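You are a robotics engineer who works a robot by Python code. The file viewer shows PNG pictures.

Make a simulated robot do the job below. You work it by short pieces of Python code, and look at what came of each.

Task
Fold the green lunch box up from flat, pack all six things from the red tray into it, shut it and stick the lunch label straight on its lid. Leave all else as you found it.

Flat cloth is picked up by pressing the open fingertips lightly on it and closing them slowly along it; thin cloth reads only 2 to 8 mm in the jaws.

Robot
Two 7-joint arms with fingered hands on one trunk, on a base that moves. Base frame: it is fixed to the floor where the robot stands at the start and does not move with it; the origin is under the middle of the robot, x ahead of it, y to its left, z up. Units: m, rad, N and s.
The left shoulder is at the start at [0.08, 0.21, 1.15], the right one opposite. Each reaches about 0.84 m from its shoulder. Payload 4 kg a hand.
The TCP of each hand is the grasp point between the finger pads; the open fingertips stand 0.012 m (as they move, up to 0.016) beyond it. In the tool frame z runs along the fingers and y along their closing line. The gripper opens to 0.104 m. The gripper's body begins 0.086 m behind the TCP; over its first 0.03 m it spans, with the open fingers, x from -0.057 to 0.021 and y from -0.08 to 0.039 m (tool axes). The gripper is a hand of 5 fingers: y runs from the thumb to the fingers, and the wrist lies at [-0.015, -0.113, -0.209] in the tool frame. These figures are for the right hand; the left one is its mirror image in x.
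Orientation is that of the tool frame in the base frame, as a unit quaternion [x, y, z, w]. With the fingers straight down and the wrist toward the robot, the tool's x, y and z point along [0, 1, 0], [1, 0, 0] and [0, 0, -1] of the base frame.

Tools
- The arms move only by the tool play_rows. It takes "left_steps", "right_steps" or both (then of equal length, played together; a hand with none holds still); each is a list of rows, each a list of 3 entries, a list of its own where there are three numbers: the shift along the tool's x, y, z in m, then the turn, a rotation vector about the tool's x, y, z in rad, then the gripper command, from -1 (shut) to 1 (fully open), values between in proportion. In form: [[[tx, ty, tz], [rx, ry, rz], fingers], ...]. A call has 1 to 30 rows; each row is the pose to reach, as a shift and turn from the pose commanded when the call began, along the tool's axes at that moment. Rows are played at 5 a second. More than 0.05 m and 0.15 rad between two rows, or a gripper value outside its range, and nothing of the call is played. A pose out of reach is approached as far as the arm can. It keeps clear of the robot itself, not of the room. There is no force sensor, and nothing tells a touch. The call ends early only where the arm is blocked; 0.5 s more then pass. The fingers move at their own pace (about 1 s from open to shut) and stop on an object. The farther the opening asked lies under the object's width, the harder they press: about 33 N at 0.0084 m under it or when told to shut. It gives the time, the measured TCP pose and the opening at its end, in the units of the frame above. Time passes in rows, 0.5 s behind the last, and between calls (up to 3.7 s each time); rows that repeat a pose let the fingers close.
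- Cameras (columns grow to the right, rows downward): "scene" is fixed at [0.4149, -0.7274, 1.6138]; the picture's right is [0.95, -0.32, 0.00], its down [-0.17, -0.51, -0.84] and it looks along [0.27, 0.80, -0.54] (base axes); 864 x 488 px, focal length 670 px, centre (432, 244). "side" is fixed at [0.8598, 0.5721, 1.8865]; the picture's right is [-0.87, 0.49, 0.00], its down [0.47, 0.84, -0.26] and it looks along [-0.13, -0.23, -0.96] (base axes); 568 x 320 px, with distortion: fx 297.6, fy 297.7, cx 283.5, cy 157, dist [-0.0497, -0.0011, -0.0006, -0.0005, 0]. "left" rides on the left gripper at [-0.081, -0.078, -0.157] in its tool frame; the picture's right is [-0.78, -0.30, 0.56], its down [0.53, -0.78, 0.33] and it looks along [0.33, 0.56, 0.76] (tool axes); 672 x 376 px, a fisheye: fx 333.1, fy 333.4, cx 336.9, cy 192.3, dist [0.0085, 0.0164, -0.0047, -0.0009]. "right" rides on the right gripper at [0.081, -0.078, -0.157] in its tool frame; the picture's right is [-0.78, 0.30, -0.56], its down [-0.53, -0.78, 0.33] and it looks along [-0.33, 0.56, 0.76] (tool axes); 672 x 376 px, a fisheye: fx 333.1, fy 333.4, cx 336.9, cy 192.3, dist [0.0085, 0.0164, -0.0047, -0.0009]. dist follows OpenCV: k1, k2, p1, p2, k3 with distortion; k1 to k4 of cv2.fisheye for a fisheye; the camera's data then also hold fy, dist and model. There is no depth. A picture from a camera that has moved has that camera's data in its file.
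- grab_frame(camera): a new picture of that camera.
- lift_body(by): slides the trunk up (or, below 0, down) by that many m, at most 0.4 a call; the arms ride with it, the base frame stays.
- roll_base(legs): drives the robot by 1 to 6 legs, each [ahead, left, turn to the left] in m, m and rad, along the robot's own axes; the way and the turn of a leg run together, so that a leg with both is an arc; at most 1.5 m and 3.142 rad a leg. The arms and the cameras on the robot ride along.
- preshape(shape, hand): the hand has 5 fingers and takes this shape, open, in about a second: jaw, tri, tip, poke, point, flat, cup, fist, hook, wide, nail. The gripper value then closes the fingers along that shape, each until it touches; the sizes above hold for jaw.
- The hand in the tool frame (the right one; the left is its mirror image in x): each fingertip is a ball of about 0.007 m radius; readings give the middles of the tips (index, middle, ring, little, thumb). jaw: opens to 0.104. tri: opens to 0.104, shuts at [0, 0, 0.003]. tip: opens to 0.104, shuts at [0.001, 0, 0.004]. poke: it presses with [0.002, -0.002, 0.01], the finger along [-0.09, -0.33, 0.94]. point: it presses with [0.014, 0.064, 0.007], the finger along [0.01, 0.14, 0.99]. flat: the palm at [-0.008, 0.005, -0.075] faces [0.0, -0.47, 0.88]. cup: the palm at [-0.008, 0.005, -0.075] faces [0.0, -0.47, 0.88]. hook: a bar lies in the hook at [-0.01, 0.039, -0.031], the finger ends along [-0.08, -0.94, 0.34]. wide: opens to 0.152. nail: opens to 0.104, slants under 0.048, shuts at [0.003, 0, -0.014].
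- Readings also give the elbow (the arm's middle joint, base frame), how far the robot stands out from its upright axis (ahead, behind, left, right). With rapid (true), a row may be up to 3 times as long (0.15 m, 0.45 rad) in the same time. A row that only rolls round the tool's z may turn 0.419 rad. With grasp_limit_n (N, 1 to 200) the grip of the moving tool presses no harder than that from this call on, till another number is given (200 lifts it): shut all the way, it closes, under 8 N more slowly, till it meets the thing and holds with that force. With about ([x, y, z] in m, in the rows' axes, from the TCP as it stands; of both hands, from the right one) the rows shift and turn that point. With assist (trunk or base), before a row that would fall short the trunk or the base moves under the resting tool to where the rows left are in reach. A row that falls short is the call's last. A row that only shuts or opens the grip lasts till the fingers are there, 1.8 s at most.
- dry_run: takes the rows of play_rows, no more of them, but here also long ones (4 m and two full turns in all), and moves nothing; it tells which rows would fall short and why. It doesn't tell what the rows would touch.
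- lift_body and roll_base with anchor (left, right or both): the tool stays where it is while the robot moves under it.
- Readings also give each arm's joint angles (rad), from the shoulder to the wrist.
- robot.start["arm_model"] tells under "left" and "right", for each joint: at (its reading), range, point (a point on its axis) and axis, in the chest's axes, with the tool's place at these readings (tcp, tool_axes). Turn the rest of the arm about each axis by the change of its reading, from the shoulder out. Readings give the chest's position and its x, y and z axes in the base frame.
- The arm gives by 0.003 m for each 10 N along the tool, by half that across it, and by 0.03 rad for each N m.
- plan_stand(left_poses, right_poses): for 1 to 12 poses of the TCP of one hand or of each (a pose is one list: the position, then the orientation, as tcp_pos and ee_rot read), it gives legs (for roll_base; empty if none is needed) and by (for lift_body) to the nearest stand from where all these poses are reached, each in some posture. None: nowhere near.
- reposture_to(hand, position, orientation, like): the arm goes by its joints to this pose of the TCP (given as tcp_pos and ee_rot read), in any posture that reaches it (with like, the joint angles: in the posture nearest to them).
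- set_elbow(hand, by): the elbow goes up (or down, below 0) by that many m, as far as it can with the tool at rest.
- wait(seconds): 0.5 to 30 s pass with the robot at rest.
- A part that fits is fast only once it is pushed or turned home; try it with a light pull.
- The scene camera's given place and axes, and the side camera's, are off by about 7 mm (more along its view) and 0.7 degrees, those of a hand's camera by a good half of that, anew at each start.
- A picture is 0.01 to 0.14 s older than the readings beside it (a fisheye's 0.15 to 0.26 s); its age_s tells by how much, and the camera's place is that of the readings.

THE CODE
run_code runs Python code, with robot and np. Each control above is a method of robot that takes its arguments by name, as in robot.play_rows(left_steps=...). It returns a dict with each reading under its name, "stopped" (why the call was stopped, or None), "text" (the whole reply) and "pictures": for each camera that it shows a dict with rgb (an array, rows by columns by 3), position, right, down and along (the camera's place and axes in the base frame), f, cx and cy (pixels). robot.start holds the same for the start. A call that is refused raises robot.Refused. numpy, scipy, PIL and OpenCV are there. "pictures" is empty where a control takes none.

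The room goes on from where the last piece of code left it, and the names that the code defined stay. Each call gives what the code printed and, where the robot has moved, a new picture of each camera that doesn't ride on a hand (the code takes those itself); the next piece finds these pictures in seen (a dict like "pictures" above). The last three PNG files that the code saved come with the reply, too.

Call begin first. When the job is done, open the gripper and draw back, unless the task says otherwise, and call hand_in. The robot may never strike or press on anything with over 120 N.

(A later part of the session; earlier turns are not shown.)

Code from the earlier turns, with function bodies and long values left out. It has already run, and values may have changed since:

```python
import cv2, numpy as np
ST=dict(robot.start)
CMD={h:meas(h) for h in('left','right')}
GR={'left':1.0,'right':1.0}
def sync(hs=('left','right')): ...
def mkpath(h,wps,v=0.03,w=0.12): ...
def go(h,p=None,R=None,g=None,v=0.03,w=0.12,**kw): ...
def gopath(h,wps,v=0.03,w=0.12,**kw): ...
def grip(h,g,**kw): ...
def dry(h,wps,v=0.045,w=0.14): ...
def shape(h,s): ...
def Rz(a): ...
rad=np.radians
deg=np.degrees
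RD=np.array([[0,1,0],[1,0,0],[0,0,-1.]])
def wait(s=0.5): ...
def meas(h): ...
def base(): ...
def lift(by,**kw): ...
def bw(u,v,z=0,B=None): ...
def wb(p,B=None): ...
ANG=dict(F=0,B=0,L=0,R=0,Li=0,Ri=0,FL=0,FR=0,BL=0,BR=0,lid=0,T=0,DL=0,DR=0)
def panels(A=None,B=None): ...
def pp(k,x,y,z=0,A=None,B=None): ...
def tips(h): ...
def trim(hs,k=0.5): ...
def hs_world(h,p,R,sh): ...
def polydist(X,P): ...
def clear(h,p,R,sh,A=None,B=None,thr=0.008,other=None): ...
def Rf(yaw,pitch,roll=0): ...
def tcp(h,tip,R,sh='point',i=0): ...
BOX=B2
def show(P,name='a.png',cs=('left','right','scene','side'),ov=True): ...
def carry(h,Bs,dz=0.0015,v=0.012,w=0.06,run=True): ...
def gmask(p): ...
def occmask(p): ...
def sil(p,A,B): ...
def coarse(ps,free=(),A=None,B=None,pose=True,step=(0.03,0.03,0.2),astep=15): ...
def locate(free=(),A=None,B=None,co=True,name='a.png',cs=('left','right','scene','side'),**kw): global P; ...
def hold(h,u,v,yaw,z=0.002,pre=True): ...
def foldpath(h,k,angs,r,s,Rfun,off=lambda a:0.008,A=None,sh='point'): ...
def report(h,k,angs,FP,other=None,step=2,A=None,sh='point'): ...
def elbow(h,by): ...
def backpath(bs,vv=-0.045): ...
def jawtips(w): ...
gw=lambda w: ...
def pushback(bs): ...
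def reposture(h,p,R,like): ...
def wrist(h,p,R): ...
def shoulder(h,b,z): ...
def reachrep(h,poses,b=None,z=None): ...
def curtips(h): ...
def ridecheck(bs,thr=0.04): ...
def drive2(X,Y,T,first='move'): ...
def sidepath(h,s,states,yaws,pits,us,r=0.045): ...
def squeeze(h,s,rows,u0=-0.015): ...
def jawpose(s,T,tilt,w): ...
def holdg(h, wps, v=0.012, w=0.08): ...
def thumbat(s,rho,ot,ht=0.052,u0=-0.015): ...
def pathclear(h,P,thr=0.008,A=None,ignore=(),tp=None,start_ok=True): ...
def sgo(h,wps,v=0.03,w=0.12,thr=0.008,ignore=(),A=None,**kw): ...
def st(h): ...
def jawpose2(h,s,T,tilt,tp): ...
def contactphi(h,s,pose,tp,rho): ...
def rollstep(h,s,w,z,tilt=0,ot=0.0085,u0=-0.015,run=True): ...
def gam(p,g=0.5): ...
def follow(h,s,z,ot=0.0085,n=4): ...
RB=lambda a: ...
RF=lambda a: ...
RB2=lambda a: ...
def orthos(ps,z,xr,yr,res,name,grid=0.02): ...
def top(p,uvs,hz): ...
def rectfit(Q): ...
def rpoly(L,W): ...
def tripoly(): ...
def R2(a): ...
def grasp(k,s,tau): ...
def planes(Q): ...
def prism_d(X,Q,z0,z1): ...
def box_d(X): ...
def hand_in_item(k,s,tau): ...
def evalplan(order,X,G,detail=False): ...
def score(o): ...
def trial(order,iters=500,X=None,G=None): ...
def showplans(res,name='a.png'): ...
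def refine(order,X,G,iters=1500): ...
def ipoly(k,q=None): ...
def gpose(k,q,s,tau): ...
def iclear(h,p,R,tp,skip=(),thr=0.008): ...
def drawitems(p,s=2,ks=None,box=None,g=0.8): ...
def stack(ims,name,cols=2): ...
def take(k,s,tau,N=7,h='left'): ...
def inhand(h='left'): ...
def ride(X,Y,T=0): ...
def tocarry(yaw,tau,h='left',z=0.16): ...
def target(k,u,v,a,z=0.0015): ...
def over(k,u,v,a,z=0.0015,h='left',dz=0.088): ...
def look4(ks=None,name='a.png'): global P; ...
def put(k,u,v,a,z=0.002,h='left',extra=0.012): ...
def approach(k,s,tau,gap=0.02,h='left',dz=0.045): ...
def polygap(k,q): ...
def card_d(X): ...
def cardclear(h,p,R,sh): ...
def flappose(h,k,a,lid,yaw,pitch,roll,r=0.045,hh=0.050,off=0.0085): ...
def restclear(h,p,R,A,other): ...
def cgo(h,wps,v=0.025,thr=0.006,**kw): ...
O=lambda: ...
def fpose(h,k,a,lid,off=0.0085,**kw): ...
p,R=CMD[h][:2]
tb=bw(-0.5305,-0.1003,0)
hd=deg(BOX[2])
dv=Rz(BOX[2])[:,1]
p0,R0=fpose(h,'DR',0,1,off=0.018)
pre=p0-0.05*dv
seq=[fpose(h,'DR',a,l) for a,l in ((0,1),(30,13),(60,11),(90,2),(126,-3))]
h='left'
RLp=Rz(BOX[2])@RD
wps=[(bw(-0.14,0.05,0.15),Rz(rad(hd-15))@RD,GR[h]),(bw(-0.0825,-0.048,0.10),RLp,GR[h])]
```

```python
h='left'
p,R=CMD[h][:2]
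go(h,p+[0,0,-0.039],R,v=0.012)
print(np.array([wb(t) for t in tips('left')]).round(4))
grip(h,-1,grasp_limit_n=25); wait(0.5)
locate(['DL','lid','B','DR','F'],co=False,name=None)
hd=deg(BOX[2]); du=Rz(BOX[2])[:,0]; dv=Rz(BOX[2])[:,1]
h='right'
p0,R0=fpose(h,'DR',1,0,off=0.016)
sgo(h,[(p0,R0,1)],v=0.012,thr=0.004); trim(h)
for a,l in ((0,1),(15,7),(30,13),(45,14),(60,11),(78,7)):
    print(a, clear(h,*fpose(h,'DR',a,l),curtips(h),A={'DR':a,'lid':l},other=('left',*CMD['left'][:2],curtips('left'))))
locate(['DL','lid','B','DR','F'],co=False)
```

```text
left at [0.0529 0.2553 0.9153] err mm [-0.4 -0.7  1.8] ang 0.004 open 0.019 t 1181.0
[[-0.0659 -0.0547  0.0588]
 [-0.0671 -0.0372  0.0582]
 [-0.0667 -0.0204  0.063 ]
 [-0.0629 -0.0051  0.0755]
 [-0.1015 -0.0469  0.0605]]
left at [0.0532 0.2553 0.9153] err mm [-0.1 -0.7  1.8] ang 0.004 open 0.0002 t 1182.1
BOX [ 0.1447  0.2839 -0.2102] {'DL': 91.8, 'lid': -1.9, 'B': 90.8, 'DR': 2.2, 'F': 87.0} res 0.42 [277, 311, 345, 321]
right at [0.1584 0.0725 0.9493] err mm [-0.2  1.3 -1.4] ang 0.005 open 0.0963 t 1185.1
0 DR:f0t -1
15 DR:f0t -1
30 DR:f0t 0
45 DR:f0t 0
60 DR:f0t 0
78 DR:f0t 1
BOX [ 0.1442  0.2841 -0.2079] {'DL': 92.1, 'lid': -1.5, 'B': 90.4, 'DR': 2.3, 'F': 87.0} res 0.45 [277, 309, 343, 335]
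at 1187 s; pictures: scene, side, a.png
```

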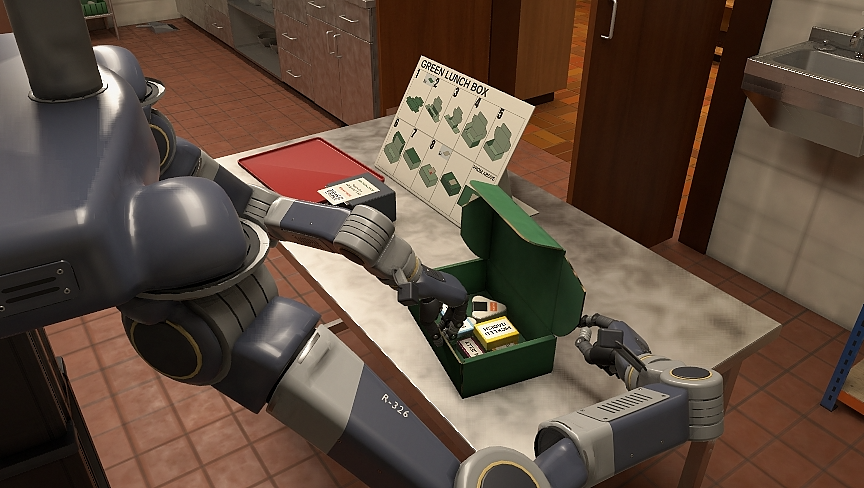

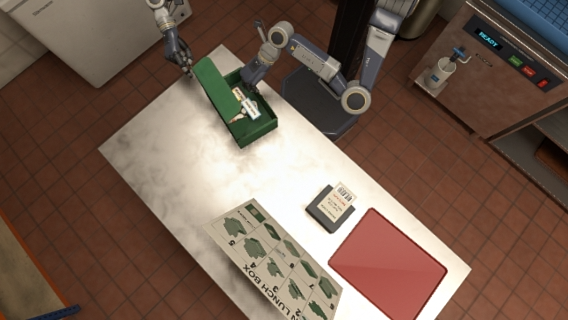

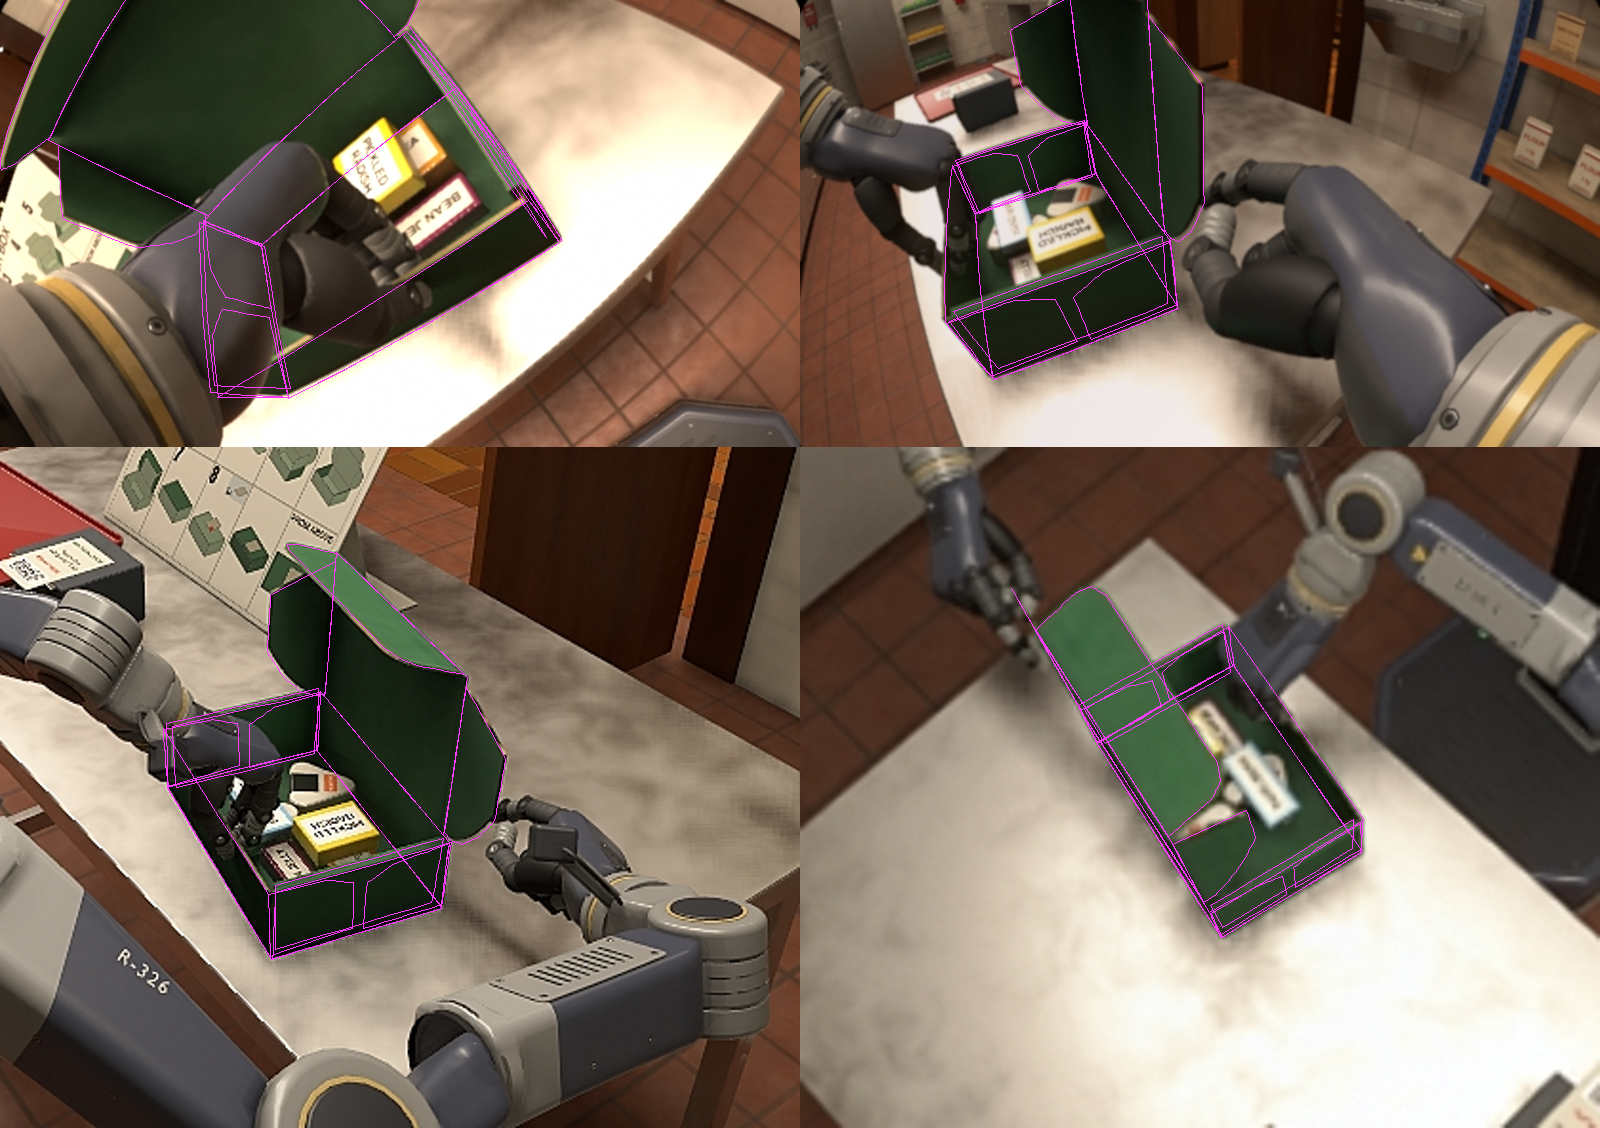

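```python
h='right'
gopath(h,[(*fpose(h,'DR',a,l),1) for a,l in ((3,0),(15,6),(30,11))],v=0.008)
locate(['DR','lid','B'],A={'DR':28,'lid':11},co=False,name=None)
gopath(h,[(*fpose(h,'DR',a,l),1) for a,l in ((43,13),(56,12))],v=0.008)
locate(['DR','lid','B'],A={'DR':52,'lid':12},co=False)
```

```text
right at [0.1241 0.0819 0.9439] err mm [-0.2  1.   2. ] ang 0.009 open 0.0001 t 1188.2
BOX [ 0.1434  0.2836 -0.215 ] {'DR': 21.7, 'lid': 8.5, 'B': 92.1} res 0.49 [277, 263, 298, 300]
right at [0.1069 0.0962 0.9357] err mm [-0.1  0.8  2.9] ang 0.012 open 0.0961 t 1190.1
BOX [ 0.1428  0.2839 -0.218 ] {'DR': 53.5, 'lid': 12.2, 'B': 91.2} res 0.47 [282, 279, 297, 311]
at 1191 s; pictures: scene, side, a.png
```

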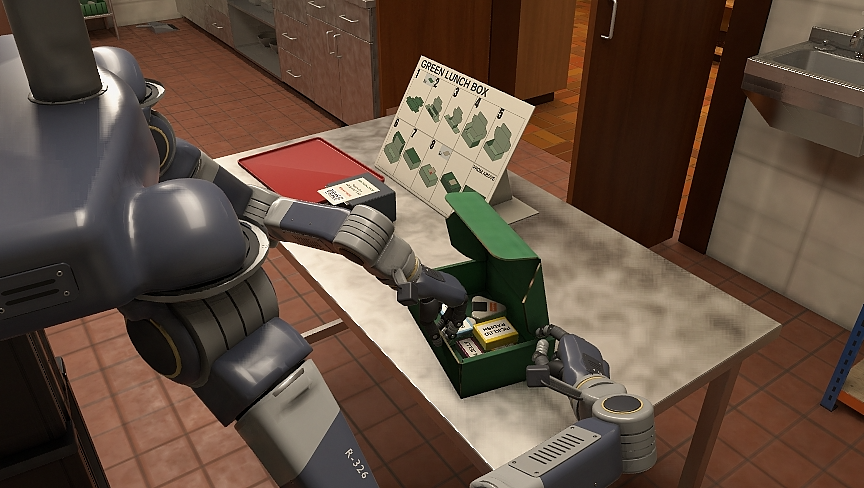

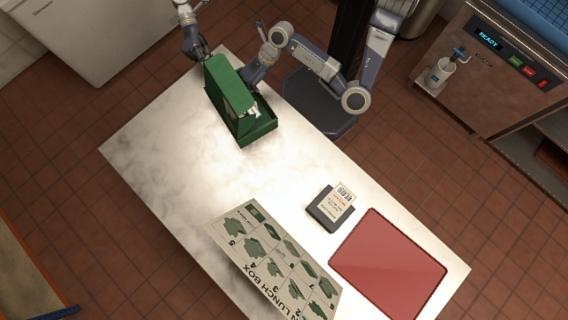

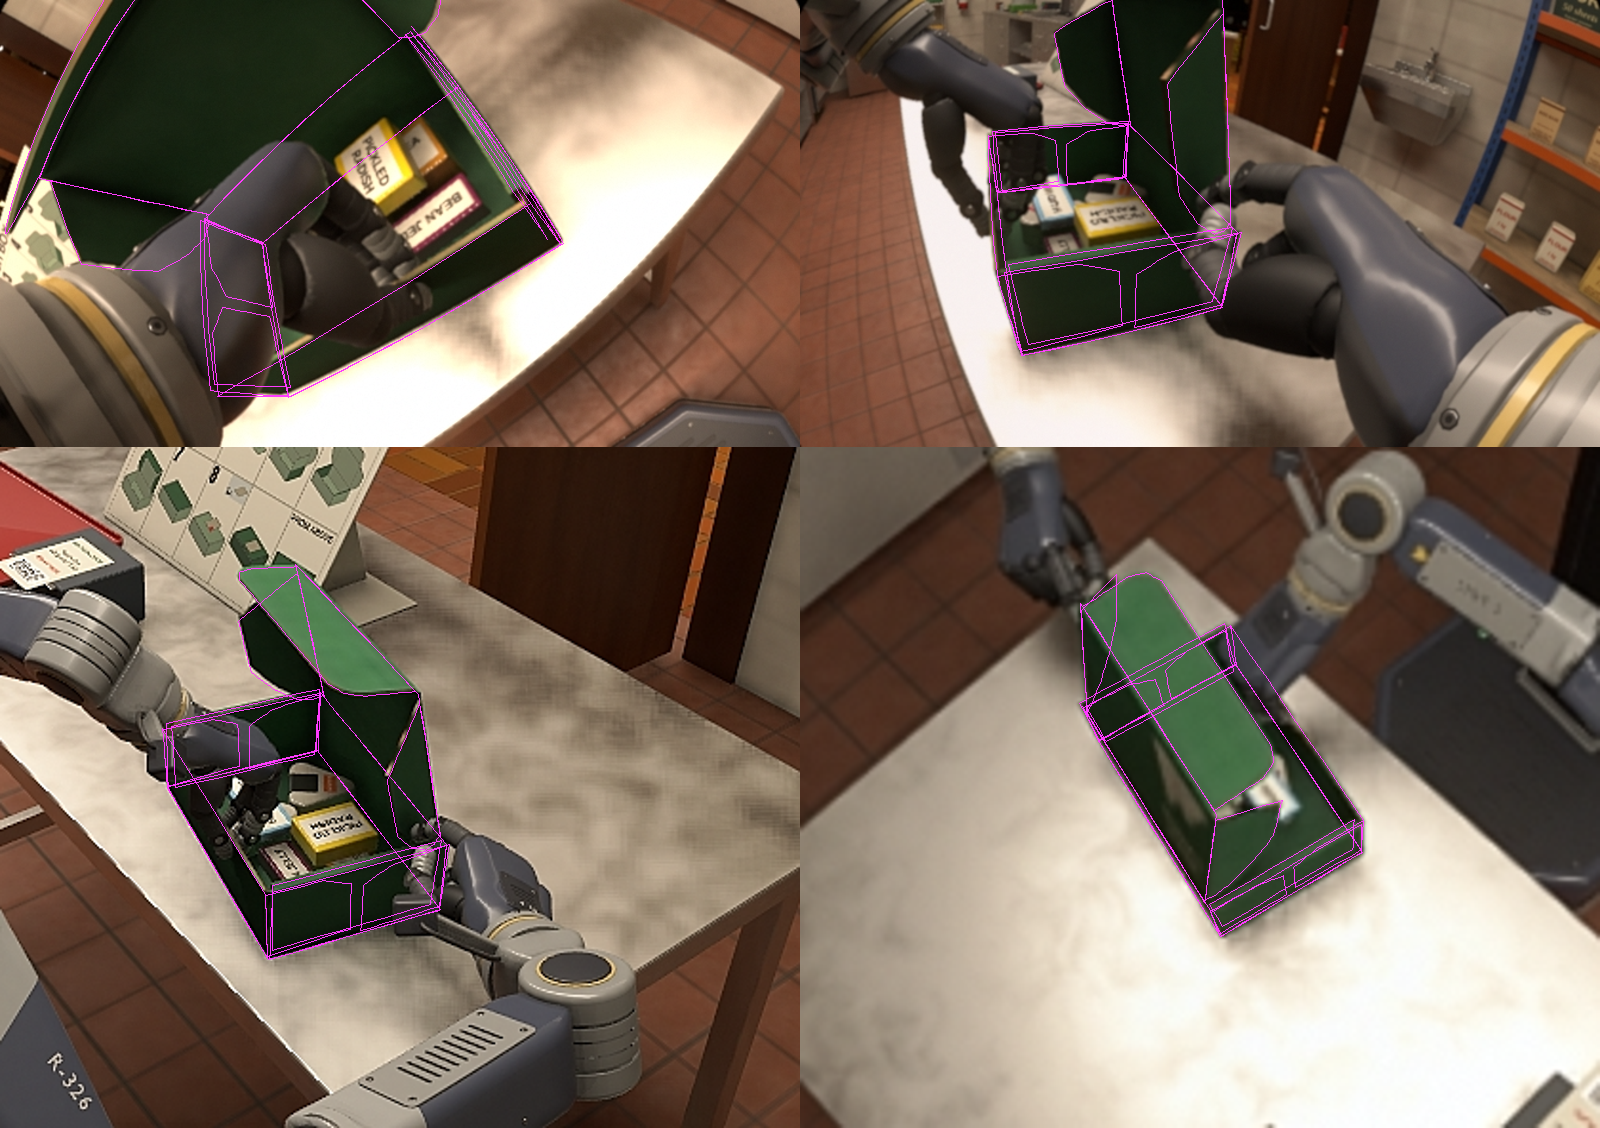

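```python
OL=lambda:('left',*CMD['left'][:2],curtips('left'))
for stp in (((66,10),(78,6)),((90,2),),((98,0),),((106,-1),)):
    for a,l in stp: print(a, clear(h,*fpose(h,'DR',a,l),curtips(h),A={'DR':a,'lid':l},other=OL()))
    gopath(h,[(*fpose(h,'DR',a,l),1) for a,l in stp],v=0.007)
    locate(['DR','lid','B'],A={'DR':a-3,'lid':l},co=False,name='a.png')
    if abs(ANG['DR']-a)>14: break
```

```text
66 DR:f0t 2
78 DR:f0t 2
right at [0.1112 0.1092 0.9366] err mm [ 0.8 -0.   3.3] ang 0.011 open 0.0961 t 1191.8
BOX [ 0.1433  0.2851 -0.2017] {'DR': 77.4, 'lid': 5.1, 'B': 91.6} res 0.45 [281, 290, 285, 310]
90 DR:f0t 1
right at [0.1163 0.1198 0.9375] err mm [-1.2  1.4  2.8] ang 0.005 open 0.0 t 1193.2
BOX [ 0.1419  0.2924 -0.1244] {'DR': 83.5, 'lid': 3.6, 'B': 91.5} res 0.5 [259, 310, 277, 311]
98 DR:f0t 1
right at [0.1284 0.1344 0.9381] err mm [-1.2  2.5  2.4] ang 0.004 open 0.096 t 1194.9
BOX [ 0.141   0.2978 -0.0691] {'DR': 91.8, 'lid': 0.0, 'B': 91.9} res 0.49 [257, 287, 271, 315]
106 DR:f0t 1
right at [0.1364 0.145  0.9384] err mm [-1.4  1.1  2.8] ang 0.004 open 0.0962 t 1196.8
BOX [ 0.1399  0.2983 -0.0604] {'DR': 107.8, 'lid': 1.3, 'B': 90.4} res 0.45 [260, 297, 258, 316]
at 1197 s; pictures: scene, side, a.png
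```

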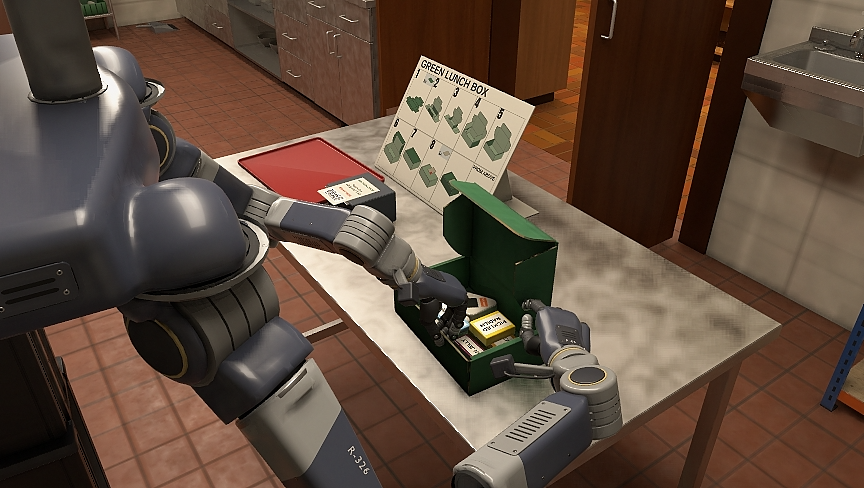

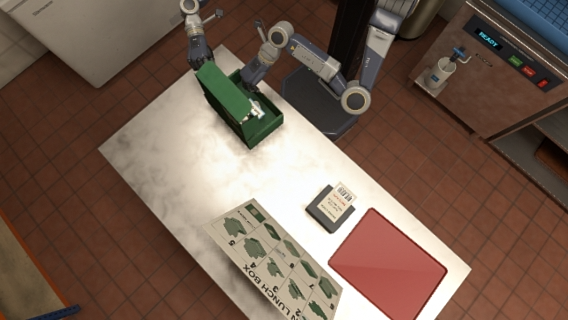

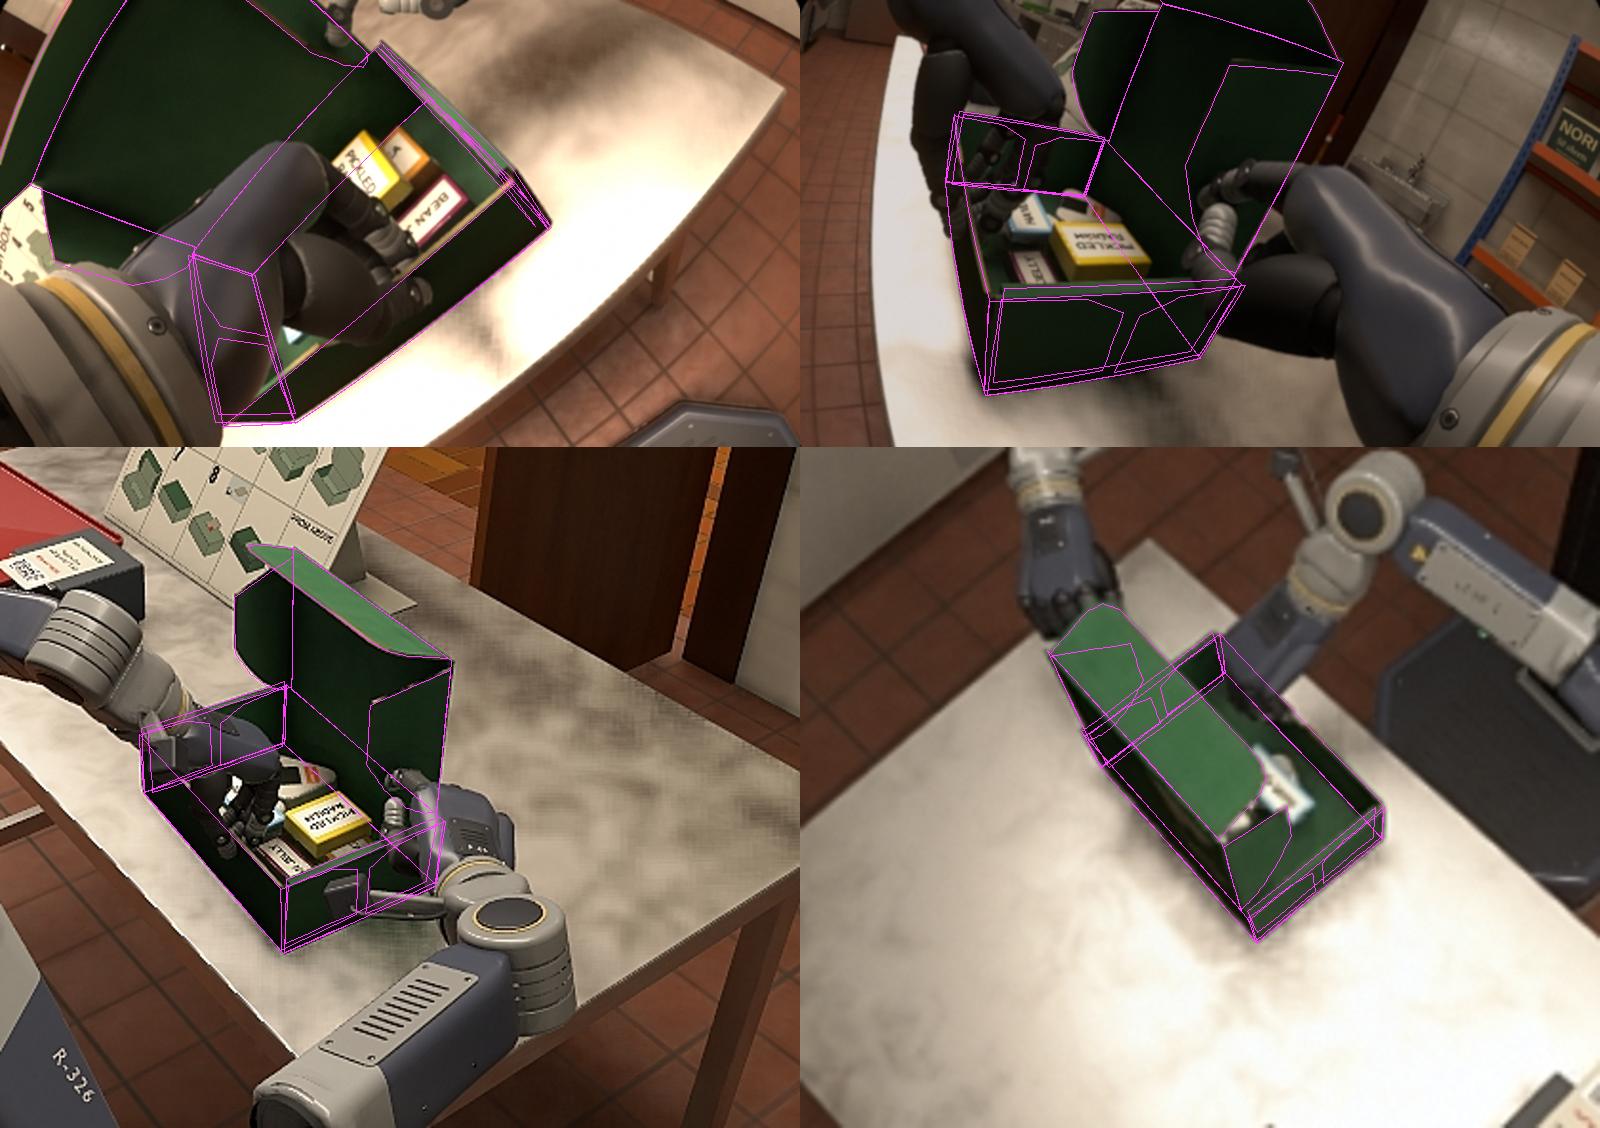

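```python
for a,l in ((116,-2),(122,-3)):
    print(a, clear(h,*fpose(h,'DR',a,l),curtips(h),A={'DR':a,'lid':l},other=OL()))
    gopath(h,[(*fpose(h,'DR',a,l),1)],v=0.006)
    locate(['DR','lid','B'],A={'DR':a,'lid':l},co=False,name=None)
for it in range(3):
    if ANG['DR']>125.5: break
    a=a+min(127.5-ANG['DR'],5) if it else 126
    gopath(h,[(*fpose(h,'DR',a,-3),1)],v=0.004)
    locate(['DR','lid','B'],A={'DR':125,'lid':-3},co=False,name=None)
gopath(h,[(*fpose(h,'DR',a,lid),1) for a,lid in ((110,0),(92,1),(74,1))],v=0.008)
locate(['DR','DL','lid','B'],A={'DR':91,'lid':0},co=False); print(BOX,ANG)
```

```text
116 DR:f0t 3
right at [0.1451 0.1519 0.9386] err mm [-1.4  1.   1.5] ang 0.007 open 0.0962 t 1198.2
BOX [ 0.1395  0.2984 -0.0531] {'DR': 116.6, 'lid': -0.4, 'B': 89.8} res 0.43 [261, 293, 258, 322]
122 DR:f0t 1
right at [0.1498 0.1566 0.9394] err mm [-2.5  1.8  1.3] ang 0.005 open 0.0001 t 1199.6
BOX [ 0.1377  0.3006 -0.0233] {'DR': 121.6, 'lid': -1.9, 'B': 90.2} res 0.42 [240, 275, 262, 325]
right at [0.1515 0.1623 0.9391] err mm [-2.4  1.1  1.4] ang 0.008 open 0.0001 t 1201.0
BOX [ 0.1377  0.3014 -0.0225] {'DR': 127.6, 'lid': -0.7, 'B': 89.8} res 0.44 [256, 257, 258, 325]
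right at [0.136  0.1285 0.9394] err mm [-2.3  1.7  0.4] ang 0.005 open 0.0961 t 1203.2
BOX [ 0.137   0.3005 -0.0251] {'DR': 91.4, 'DL': 91.6, 'lid': 0.0, 'B': 90.2} res 0.44 [246, 296, 297, 320]
[np.float64(0.13697694739352043), np.float64(0.3004518266902669), np.float64(-0.02508033537156863)] {'F': 87.02183832277171, 'B': 90.22049462046333, 'L': 89, 'R': 89, 'Li': 180, 'Ri': 180, 'FL': 90, 'FR': 90, 'BL': 90, 'BR': 90, 'lid': 0.028228358977040603, 'T': 68, 'DL': 91.58879950856969, 'DR': 91.37345255637996}
at 1204 s; pictures: scene, side, a.png
```

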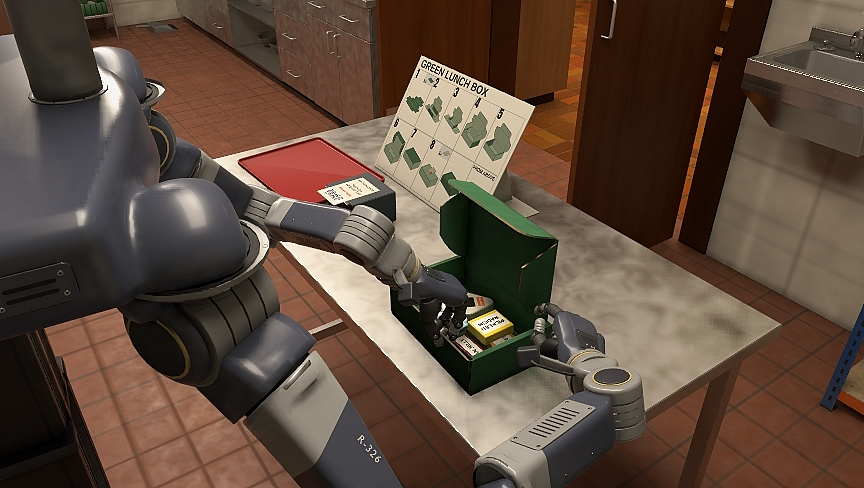

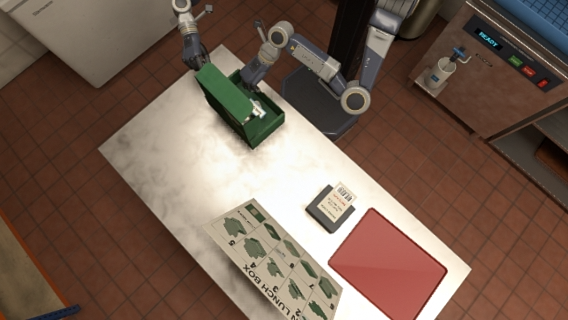

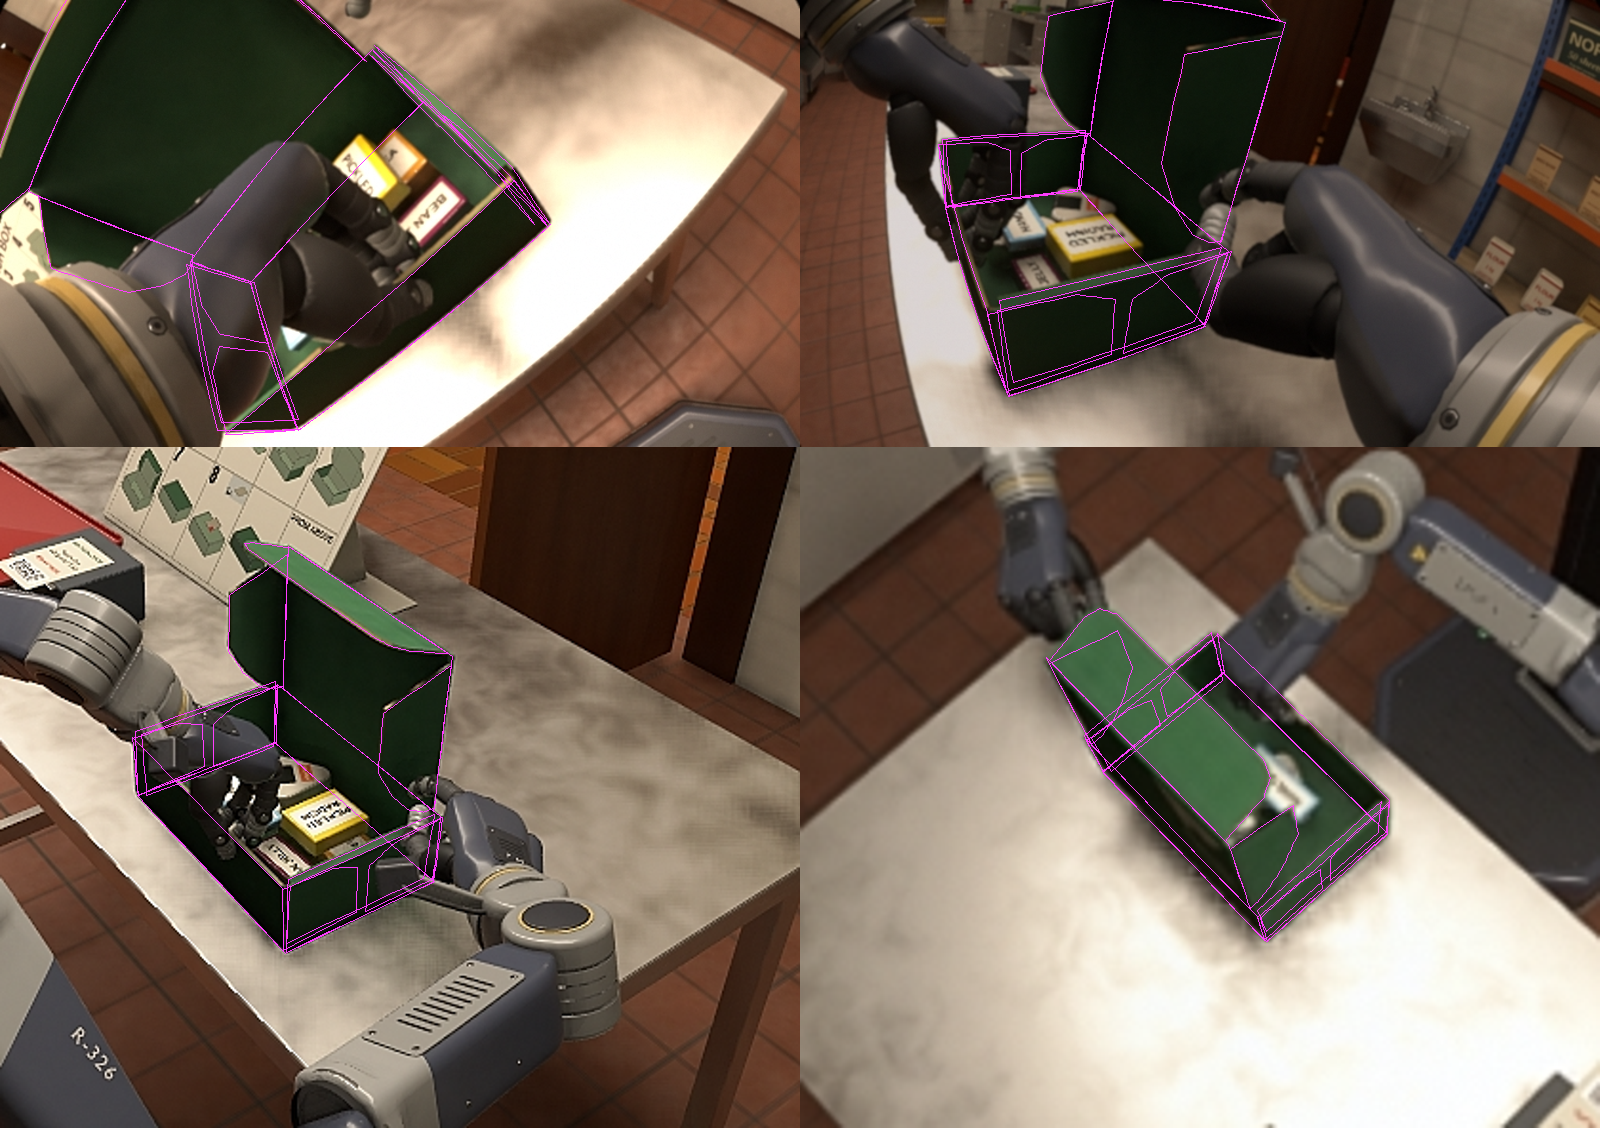

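```python
hd=deg(BOX[2]); du=Rz(BOX[2])[:,0]; dv=Rz(BOX[2])[:,1]
h='right'
p,R=CMD[h][:2]
wps=[(p+np.array([-0.02,-0.04,0.03]),R,1),(np.array([0.07,0.04,1.04]),Rf(45,45,0),1)]
reachrep(h,wps); cgo(h,wps)
h='left'
grip(h,gw(0.016)); wait(0.5)
p,R=CMD[h][:2]
wps=[(p+[0,0,0.035],R,GR[h]),(p+[-0.04,0.03,0.06],R,GR[h]),(np.array([0.04,0.50,1.06]),Rf(-45,48,0),GR[h])]
reachrep(h,wps); cgo(h,wps)
shape('left','point'); sync()
locate(['DR','DL','lid','B','F','T'],co=False); print(BOX,ANG)
```

```text
right shoulder-wrist 0.34..0.46 wrist ahead 0.39..0.47 left -0.37..-0.36 z 1.07..1.21
card 0.419
every row is in reach
right fingertips at the last pose, as now bent (base frame): [[0.777, -0.097, 1.06], [0.758, -0.182, 1.095], [0.769, -0.193, 1.099], [0.779, -0.2, 1.103], [0.755, -0.129, 1.077]]
right at [0.0701 0.0392 1.0428] err mm [ 0.1 -0.8  2.8] ang 0.004 open 0.0961 t 1205.7
left at [0.0514 0.2553 0.915 ] err mm [-1.8 -0.7  1.5] ang 0.003 open 0.0154 t 1207.0
left shoulder-wrist 0.27..0.34 wrist ahead 0.30..0.34 left 0.03..0.35 z 1.16..1.24
card 0.313
every row is in reach
left fingertips at the last pose, as now bent (base frame): [[0.618, 0.263, 1.061], [0.625, 0.279, 1.061], [0.632, 0.293, 1.065], [0.64, 0.307, 1.077], [0.593, 0.283, 1.054]]
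left at [0.0415 0.4997 1.06  ] err mm [ 1.5 -0.3  0. ] ang 0.002 open 0.0158 t 1211.7
left point [[-0.0144, 0.0664, -0.003], [0.0108, -0.0076, -0.052], [0.0254, -0.0099, -0.0588], [0.0363, -0.0114, -0.0625], [-0.0177, 0.034, -0.0288]] 0.0
BOX [ 0.1357  0.3    -0.03  ] {'DR': 92.3, 'DL': 91.1, 'lid': -1.8, 'B': 91.3, 'F': 86.2, 'T': 71.4} res 0.3 [341, 349, 267, 361]
[np.float64(0.13568131906030373), np.float64(0.30000291920591277), np.float64(-0.030006273658589933)] {'F': 86.17835668073553, 'B': 91.25103894034766, 'L': 89, 'R': 89, 'Li': 180, 'Ri': 180, 'FL': 90, 'FR': 90, 'BL': 90, 'BR': 90, 'lid': -1.8065483076373983, 'T': 71.40461196056934, 'DL': 91.06890131965653, 'DR': 92.25299691299541}
at 1214 s; pictures: scene, side, a.png
```

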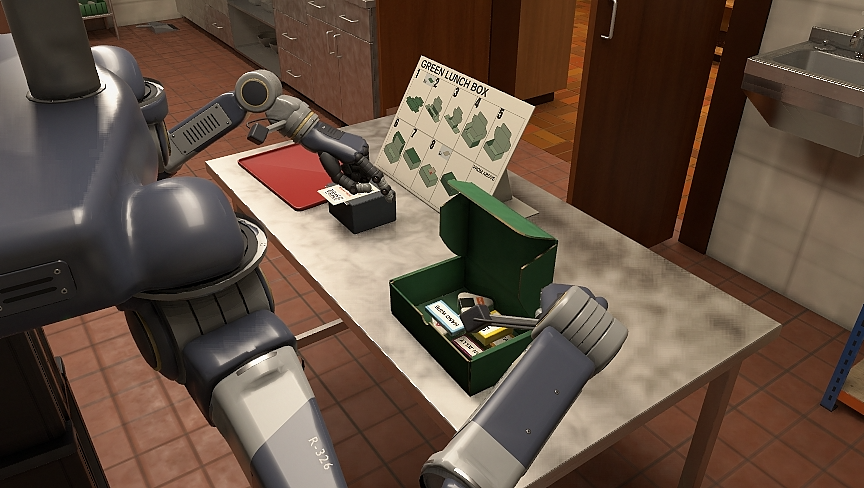

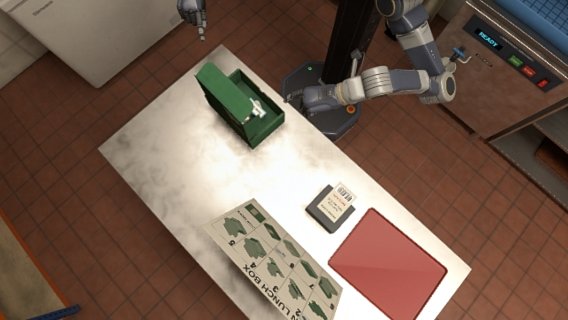

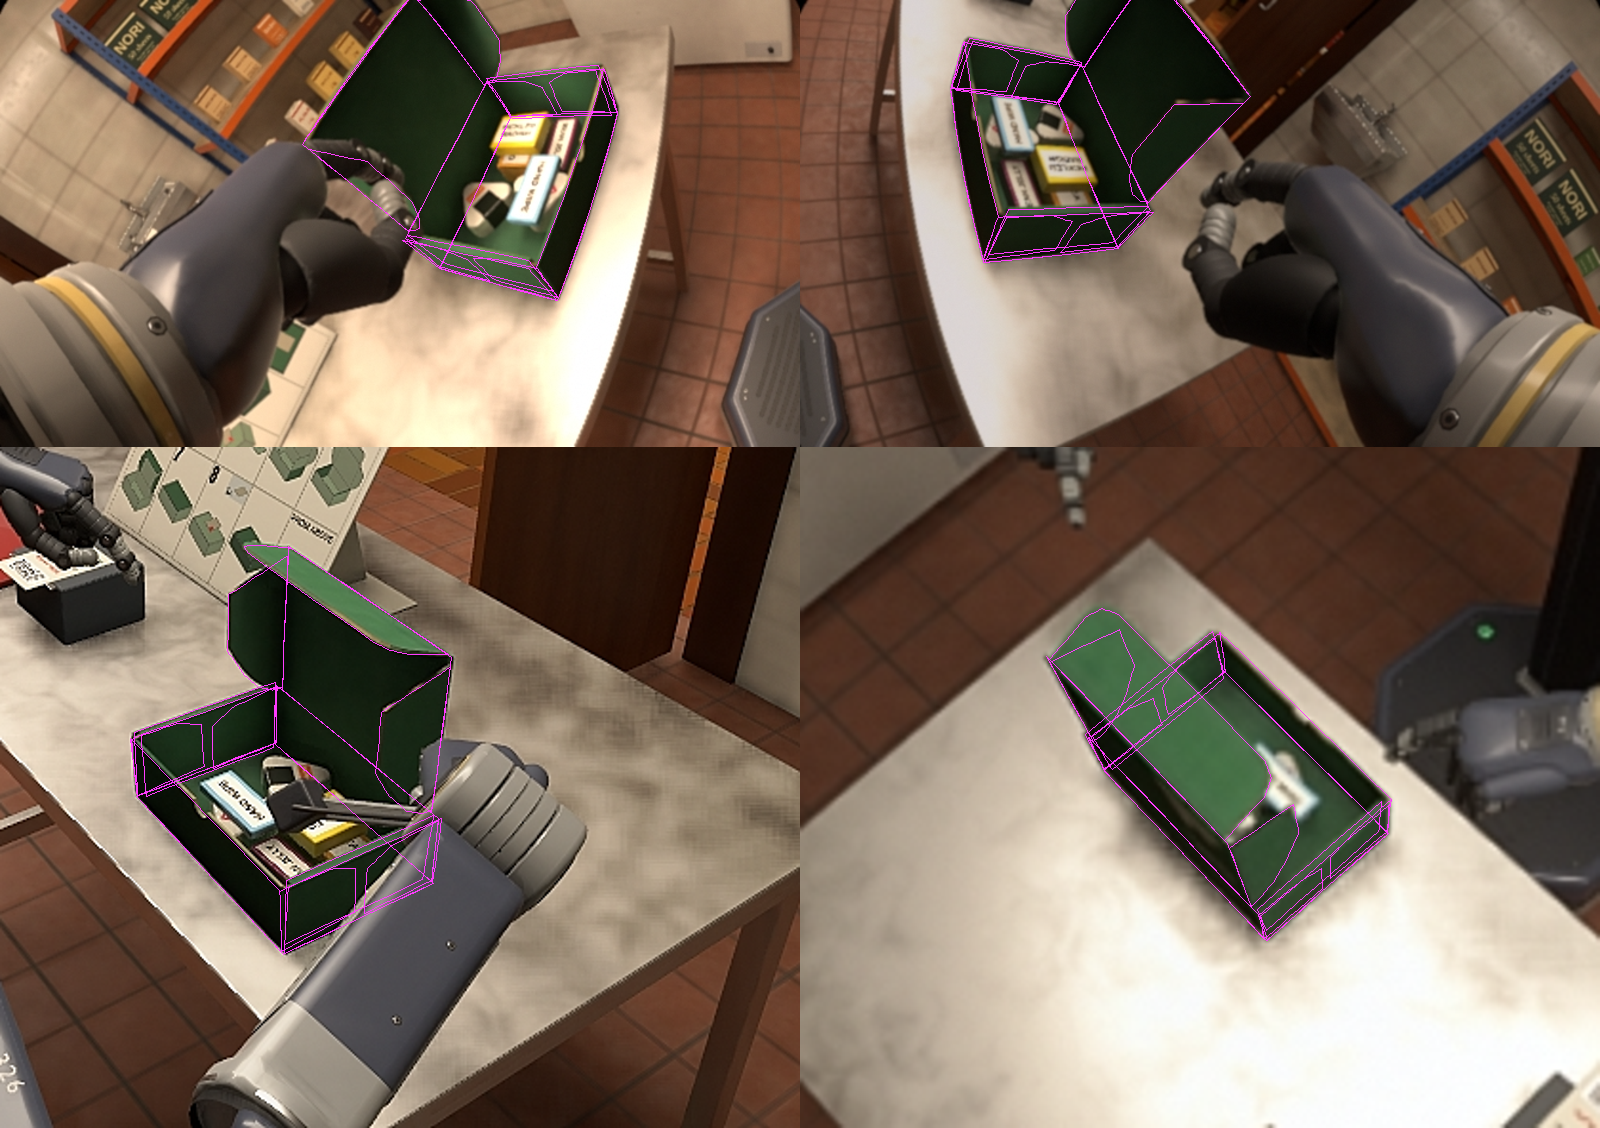

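```python
hd=deg(BOX[2]); du=Rz(BOX[2])[:,0]; dv=Rz(BOX[2])[:,1]
print([k for k in ST])
def lidA(phi,T=None):
    A={'lid':180-phi-ANG['B']}
    if T is not None: A['T']=T
    return A
def lidpose(h,phi,r,s,yaw,pitch,roll,off=0.0085):
    R=Rf(hd+yaw,pitch,roll); return tcp(h,pp('lid',r,s,-off,lidA(phi)),R),R
def minclear(h,p,R,A,skip=('f0t',),sh=None):
    S,N=hs_world(h,p,R,curtips(h) if sh is None else sh); m=np.array([n not in skip for n in N]); best=(9,'','')
    for k,Q in panels(A).items():
        d=polydist(S[m,:3],Q)-S[m,3]
        if d.min()<best[0]: best=(round(float(d.min()),4),k,str(np.array(N)[m][d.argmin()]))
    return best
print(set(hs_world('right',*CMD['right'][:2],curtips('right'))[1]))
```

```text
['stopped', 'text', 'time_s', 'left_tcp_pos', 'left_ee_rot', 'left_opening', 'left_shape', 'left_fingertips', 'left_joint angles', 'left_elbow', 'right_tcp_pos', 'right_ee_rot', 'right_opening', 'right_shape', 'right_fingertips', 'right_joint angles', 'right_elbow', 'trunk travel left (down, up)', 'robot x, y, heading', 'stands out', 'chest position', 'chest axes', 'pictures', 'arm_model', 'left hand out of reach, approached as far as the arm can', "left joints allow a turn about the tool's z of", "right joints allow a turn about the tool's z of", 'taken', 'right hand out of reach, approached as far as the arm can', 'stopped (right hand)', 'stopped in row 1 (right hand)']
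{np.str_('tht'), np.str_('f3t'), np.str_('f2t'), np.str_('wrist'), np.str_('f1m'), np.str_('f3p'), np.str_('f3m'), np.str_('f0p'), np.str_('f0m'), np.str_('cam'), np.str_('palm'), np.str_('f2m'), np.str_('f1t'), np.str_('thp'), np.str_('f1p'), np.str_('f2p'), np.str_('f0t')}
at 1214 s; pictures: none, as the robot has not moved
```

```python
h='right'; b=base(); zc=ST['chest position'][2]; print(b,zc,ST['stands out'],ST['trunk travel left (down, up)'])
def swd(h,p,R): return float(np.linalg.norm(wrist(h,p,R)-shoulder(h,b,zc)))
def search(phi,r,s,Ys,Ps,Rs,n=6):
    out=[]
    for y in Ys:
        for pt in Ps:
            for ro in Rs:
                p,R=lidpose(h,phi,r,s,y,pt,ro); c=minclear(h,p,R,lidA(phi),skip=('f0t',)); d=swd(h,p,R)
                if 0.3<d<0.57: out.append((c,y,pt,ro,round(d,2)))
    out.sort(key=lambda o:-o[0][0]); print('phi',phi,'r',r,'s',s)
    for o in out[:n]: print('  ',o)
search(89,0.140,-0.03,(30,45,60,75,90),(40,50,60,70),(0,25,50))
search(60,0.140,-0.03,(30,45,60,75,90),(40,50,60,70),(0,25,50))
search(33,0.140,-0.03,(30,45,60,75,90),(40,50,60,70),(0,25,50))
search(60,0.06,-0.03,(45,60,75,90,100),(30,40,50,60,70),(0,25,50))
search(20,0.06,-0.03,(45,60,75,90,100),(30,40,50,60,70),(0,25,50))
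```

```text
[-0.3957  0.2963 -0.0785] 1.2536 [0.529, 0.27, 0.524, 0.566] [-0.628, 0.212]
phi 89 r 0.14 s -0.03
   ((0.0083, 'T', 'f1p'), 90, 70, 50, 0.52)
   ((0.0072, 'T', 'f0m'), 90, 70, 25, 0.55)
   ((0.0058, 'T', 'thp'), 75, 70, 25, 0.51)
   ((0.0044, 'T', 'tht'), 60, 70, 0, 0.5)
   ((0.0043, 'T', 'f1p'), 75, 70, 50, 0.49)
   ((0.0038, 'lid', 'f0m'), 75, 70, 0, 0.54)
phi 60 r 0.14 s -0.03
   ((0.0165, 'lid', 'f0m'), 60, 70, 50, 0.39)
   ((0.0163, 'T', 'f1p'), 90, 70, 50, 0.45)
   ((0.0159, 'lid', 'f0m'), 45, 70, 25, 0.38)
   ((0.0154, 'lid', 'f1p'), 60, 70, 25, 0.41)
   ((0.0154, 'lid', 'f0m'), 75, 70, 25, 0.44)
   ((0.0153, 'lid', 'f0m'), 30, 70, 25, 0.37)
phi 33 r 0.14 s -0.03
   ((0.0189, 'lid', 'f0m'), 75, 70, 50, 0.37)
   ((0.0189, 'lid', 'f0m'), 90, 70, 50, 0.4)
   ((0.0188, 'lid', 'f0m'), 45, 70, 25, 0.33)
   ((0.0188, 'lid', 'f0m'), 60, 70, 25, 0.36)
   ((0.0186, 'lid', 'f0m'), 60, 70, 50, 0.34)
   ((0.0185, 'lid', 'f0m'), 30, 70, 0, 0.33)
phi 60 r 0.06 s -0.03
   ((0.0108, 'lid', 'thp'), 100, 70, 25, 0.55)
   ((0.0102, 'lid', 'f0m'), 90, 70, 0, 0.55)
   ((0.0095, 'lid', 'tht'), 90, 60, 0, 0.55)
   ((0.007, 'lid', 'thp'), 100, 60, 25, 0.56)
   ((0.0057, 'lid', 'thp'), 90, 50, 0, 0.56)
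   ((0.004, 'lid', 'thp'), 75, 70, 0, 0.51)
phi 20 r 0.06 s -0.03
   ((0.0188, 'lid', 'thp'), 45, 70, 25, 0.4)
   ((0.0188, 'lid', 'f0m'), 60, 70, 25, 0.42)
   ((0.0188, 'lid', 'f0m'), 90, 60, 25, 0.5)
   ((0.0187, 'lid', 'f0m'), 100, 60, 25, 0.53)
   ((0.0186, 'lid', 'f0m'), 45, 70, 0, 0.42)
   ((0.0186, 'lid', 'f0m'), 75, 70, 25, 0.46)
at 1214 s; pictures: none, as the robot has not moved
```

```python
lift(0.12); b=base(); zc=ST['chest position'][2]
h='right'
def s1(phi,off=0.0085): return lidpose(h,phi,0.141,-0.02,np.interp(phi,[33,89],[70,80]),np.interp(phi,[33,89],[62,72]),np.interp(phi,[33,89],[20,25]),off)
for phi in (89,75,60,45,33):
    p,R=s1(phi); print(phi,minclear(h,p,R,lidA(phi)),round(swd(h,p,R),2))
p0,R0=s1(89.5,0.016)
app=[(np.array([0.12,0.10,1.16]),Rf(60,58,12),1),(p0+[0,0,0.04],R0,1),(p0,R0,1)]
print(pathclear(h,mkpath(h,app,0.012,0.08),0.006))
r=dry(h,app+[(*s1(phi),1) for phi in (89,75,60,45,33)])
```

```text
chest [0.2445, -0.0381, 1.3722] None
89 (0.0081, 'lid', 'f0m') 0.53
75 (0.0117, 'lid', 'f0m') 0.49
60 (0.015, 'T', 'tht') 0.45
45 (0.0173, 'T', 'f1p') 0.42
33 (0.0183, 'lid', 'f1p') 0.4
{'lid': (0.006, 'f0t', 24)}
every row is in reach
right fingertips at the last pose, as now bent (base frame): [[0.724, 0.082, 1.007], [0.727, 0.006, 1.062], [0.74, -0.003, 1.065], [0.752, -0.008, 1.067], [0.712, 0.053, 1.035]]
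at 1216 s; pictures: scene, side
```

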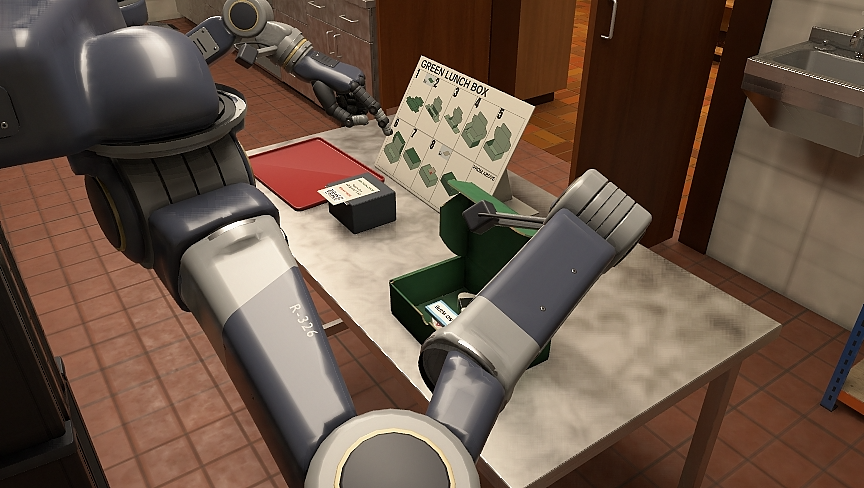

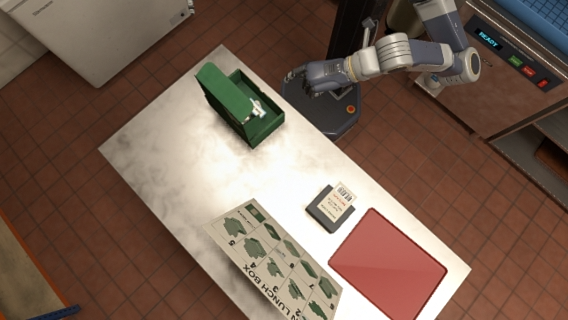

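```python
cgo('left',[(np.array([0.03,0.55,1.03]),Rf(-55,38,0),1)])
h='right'
cgo(h,app[:2],thr=0.005); trim(h)
sgo(h,app[2:],v=0.012,thr=0.003)
locate(['lid','B','T'],co=False)
print(wb(tips(h)[0]), wb(pp('lid',0.156,0)))
```

```text
card 0.328
every row is in reach
left fingertips at the last pose, as now bent (base frame): [[0.619, 0.276, 1.057], [0.567, 0.35, 1.08], [0.572, 0.365, 1.084], [0.579, 0.375, 1.088], [0.586, 0.298, 1.068]]
left at [0.0298 0.5491 1.0315] err mm [-0.2 -0.9  1.5] ang 0.007 open 0.0955 t 1218.2
card 0.327
every row is in reach
right fingertips at the last pose, as now bent (base frame): [[0.848, 0.113, 1.104], [0.86, 0.049, 1.172], [0.874, 0.042, 1.175], [0.886, 0.038, 1.178], [0.84, 0.089, 1.138]]
right at [0.2047 0.2156 1.1148] err mm [ 0.1 -2.  -1.6] ang 0.006 open 0.0961 t 1221.6
right at [0.2045 0.2171 1.0756] err mm [-0.1 -0.5 -0.8] ang 0.007 open 0.0961 t 1223.8
BOX [ 0.1365  0.2995 -0.0316] {'lid': -0.6, 'B': 90.7, 'T': 69.7} res 0.34 [360, 261, 295, 321]
[ 0.0928 -0.0204  0.2121] [0.0787 0.     0.228 ]
at 1224 s; pictures: scene, side, a.png
```

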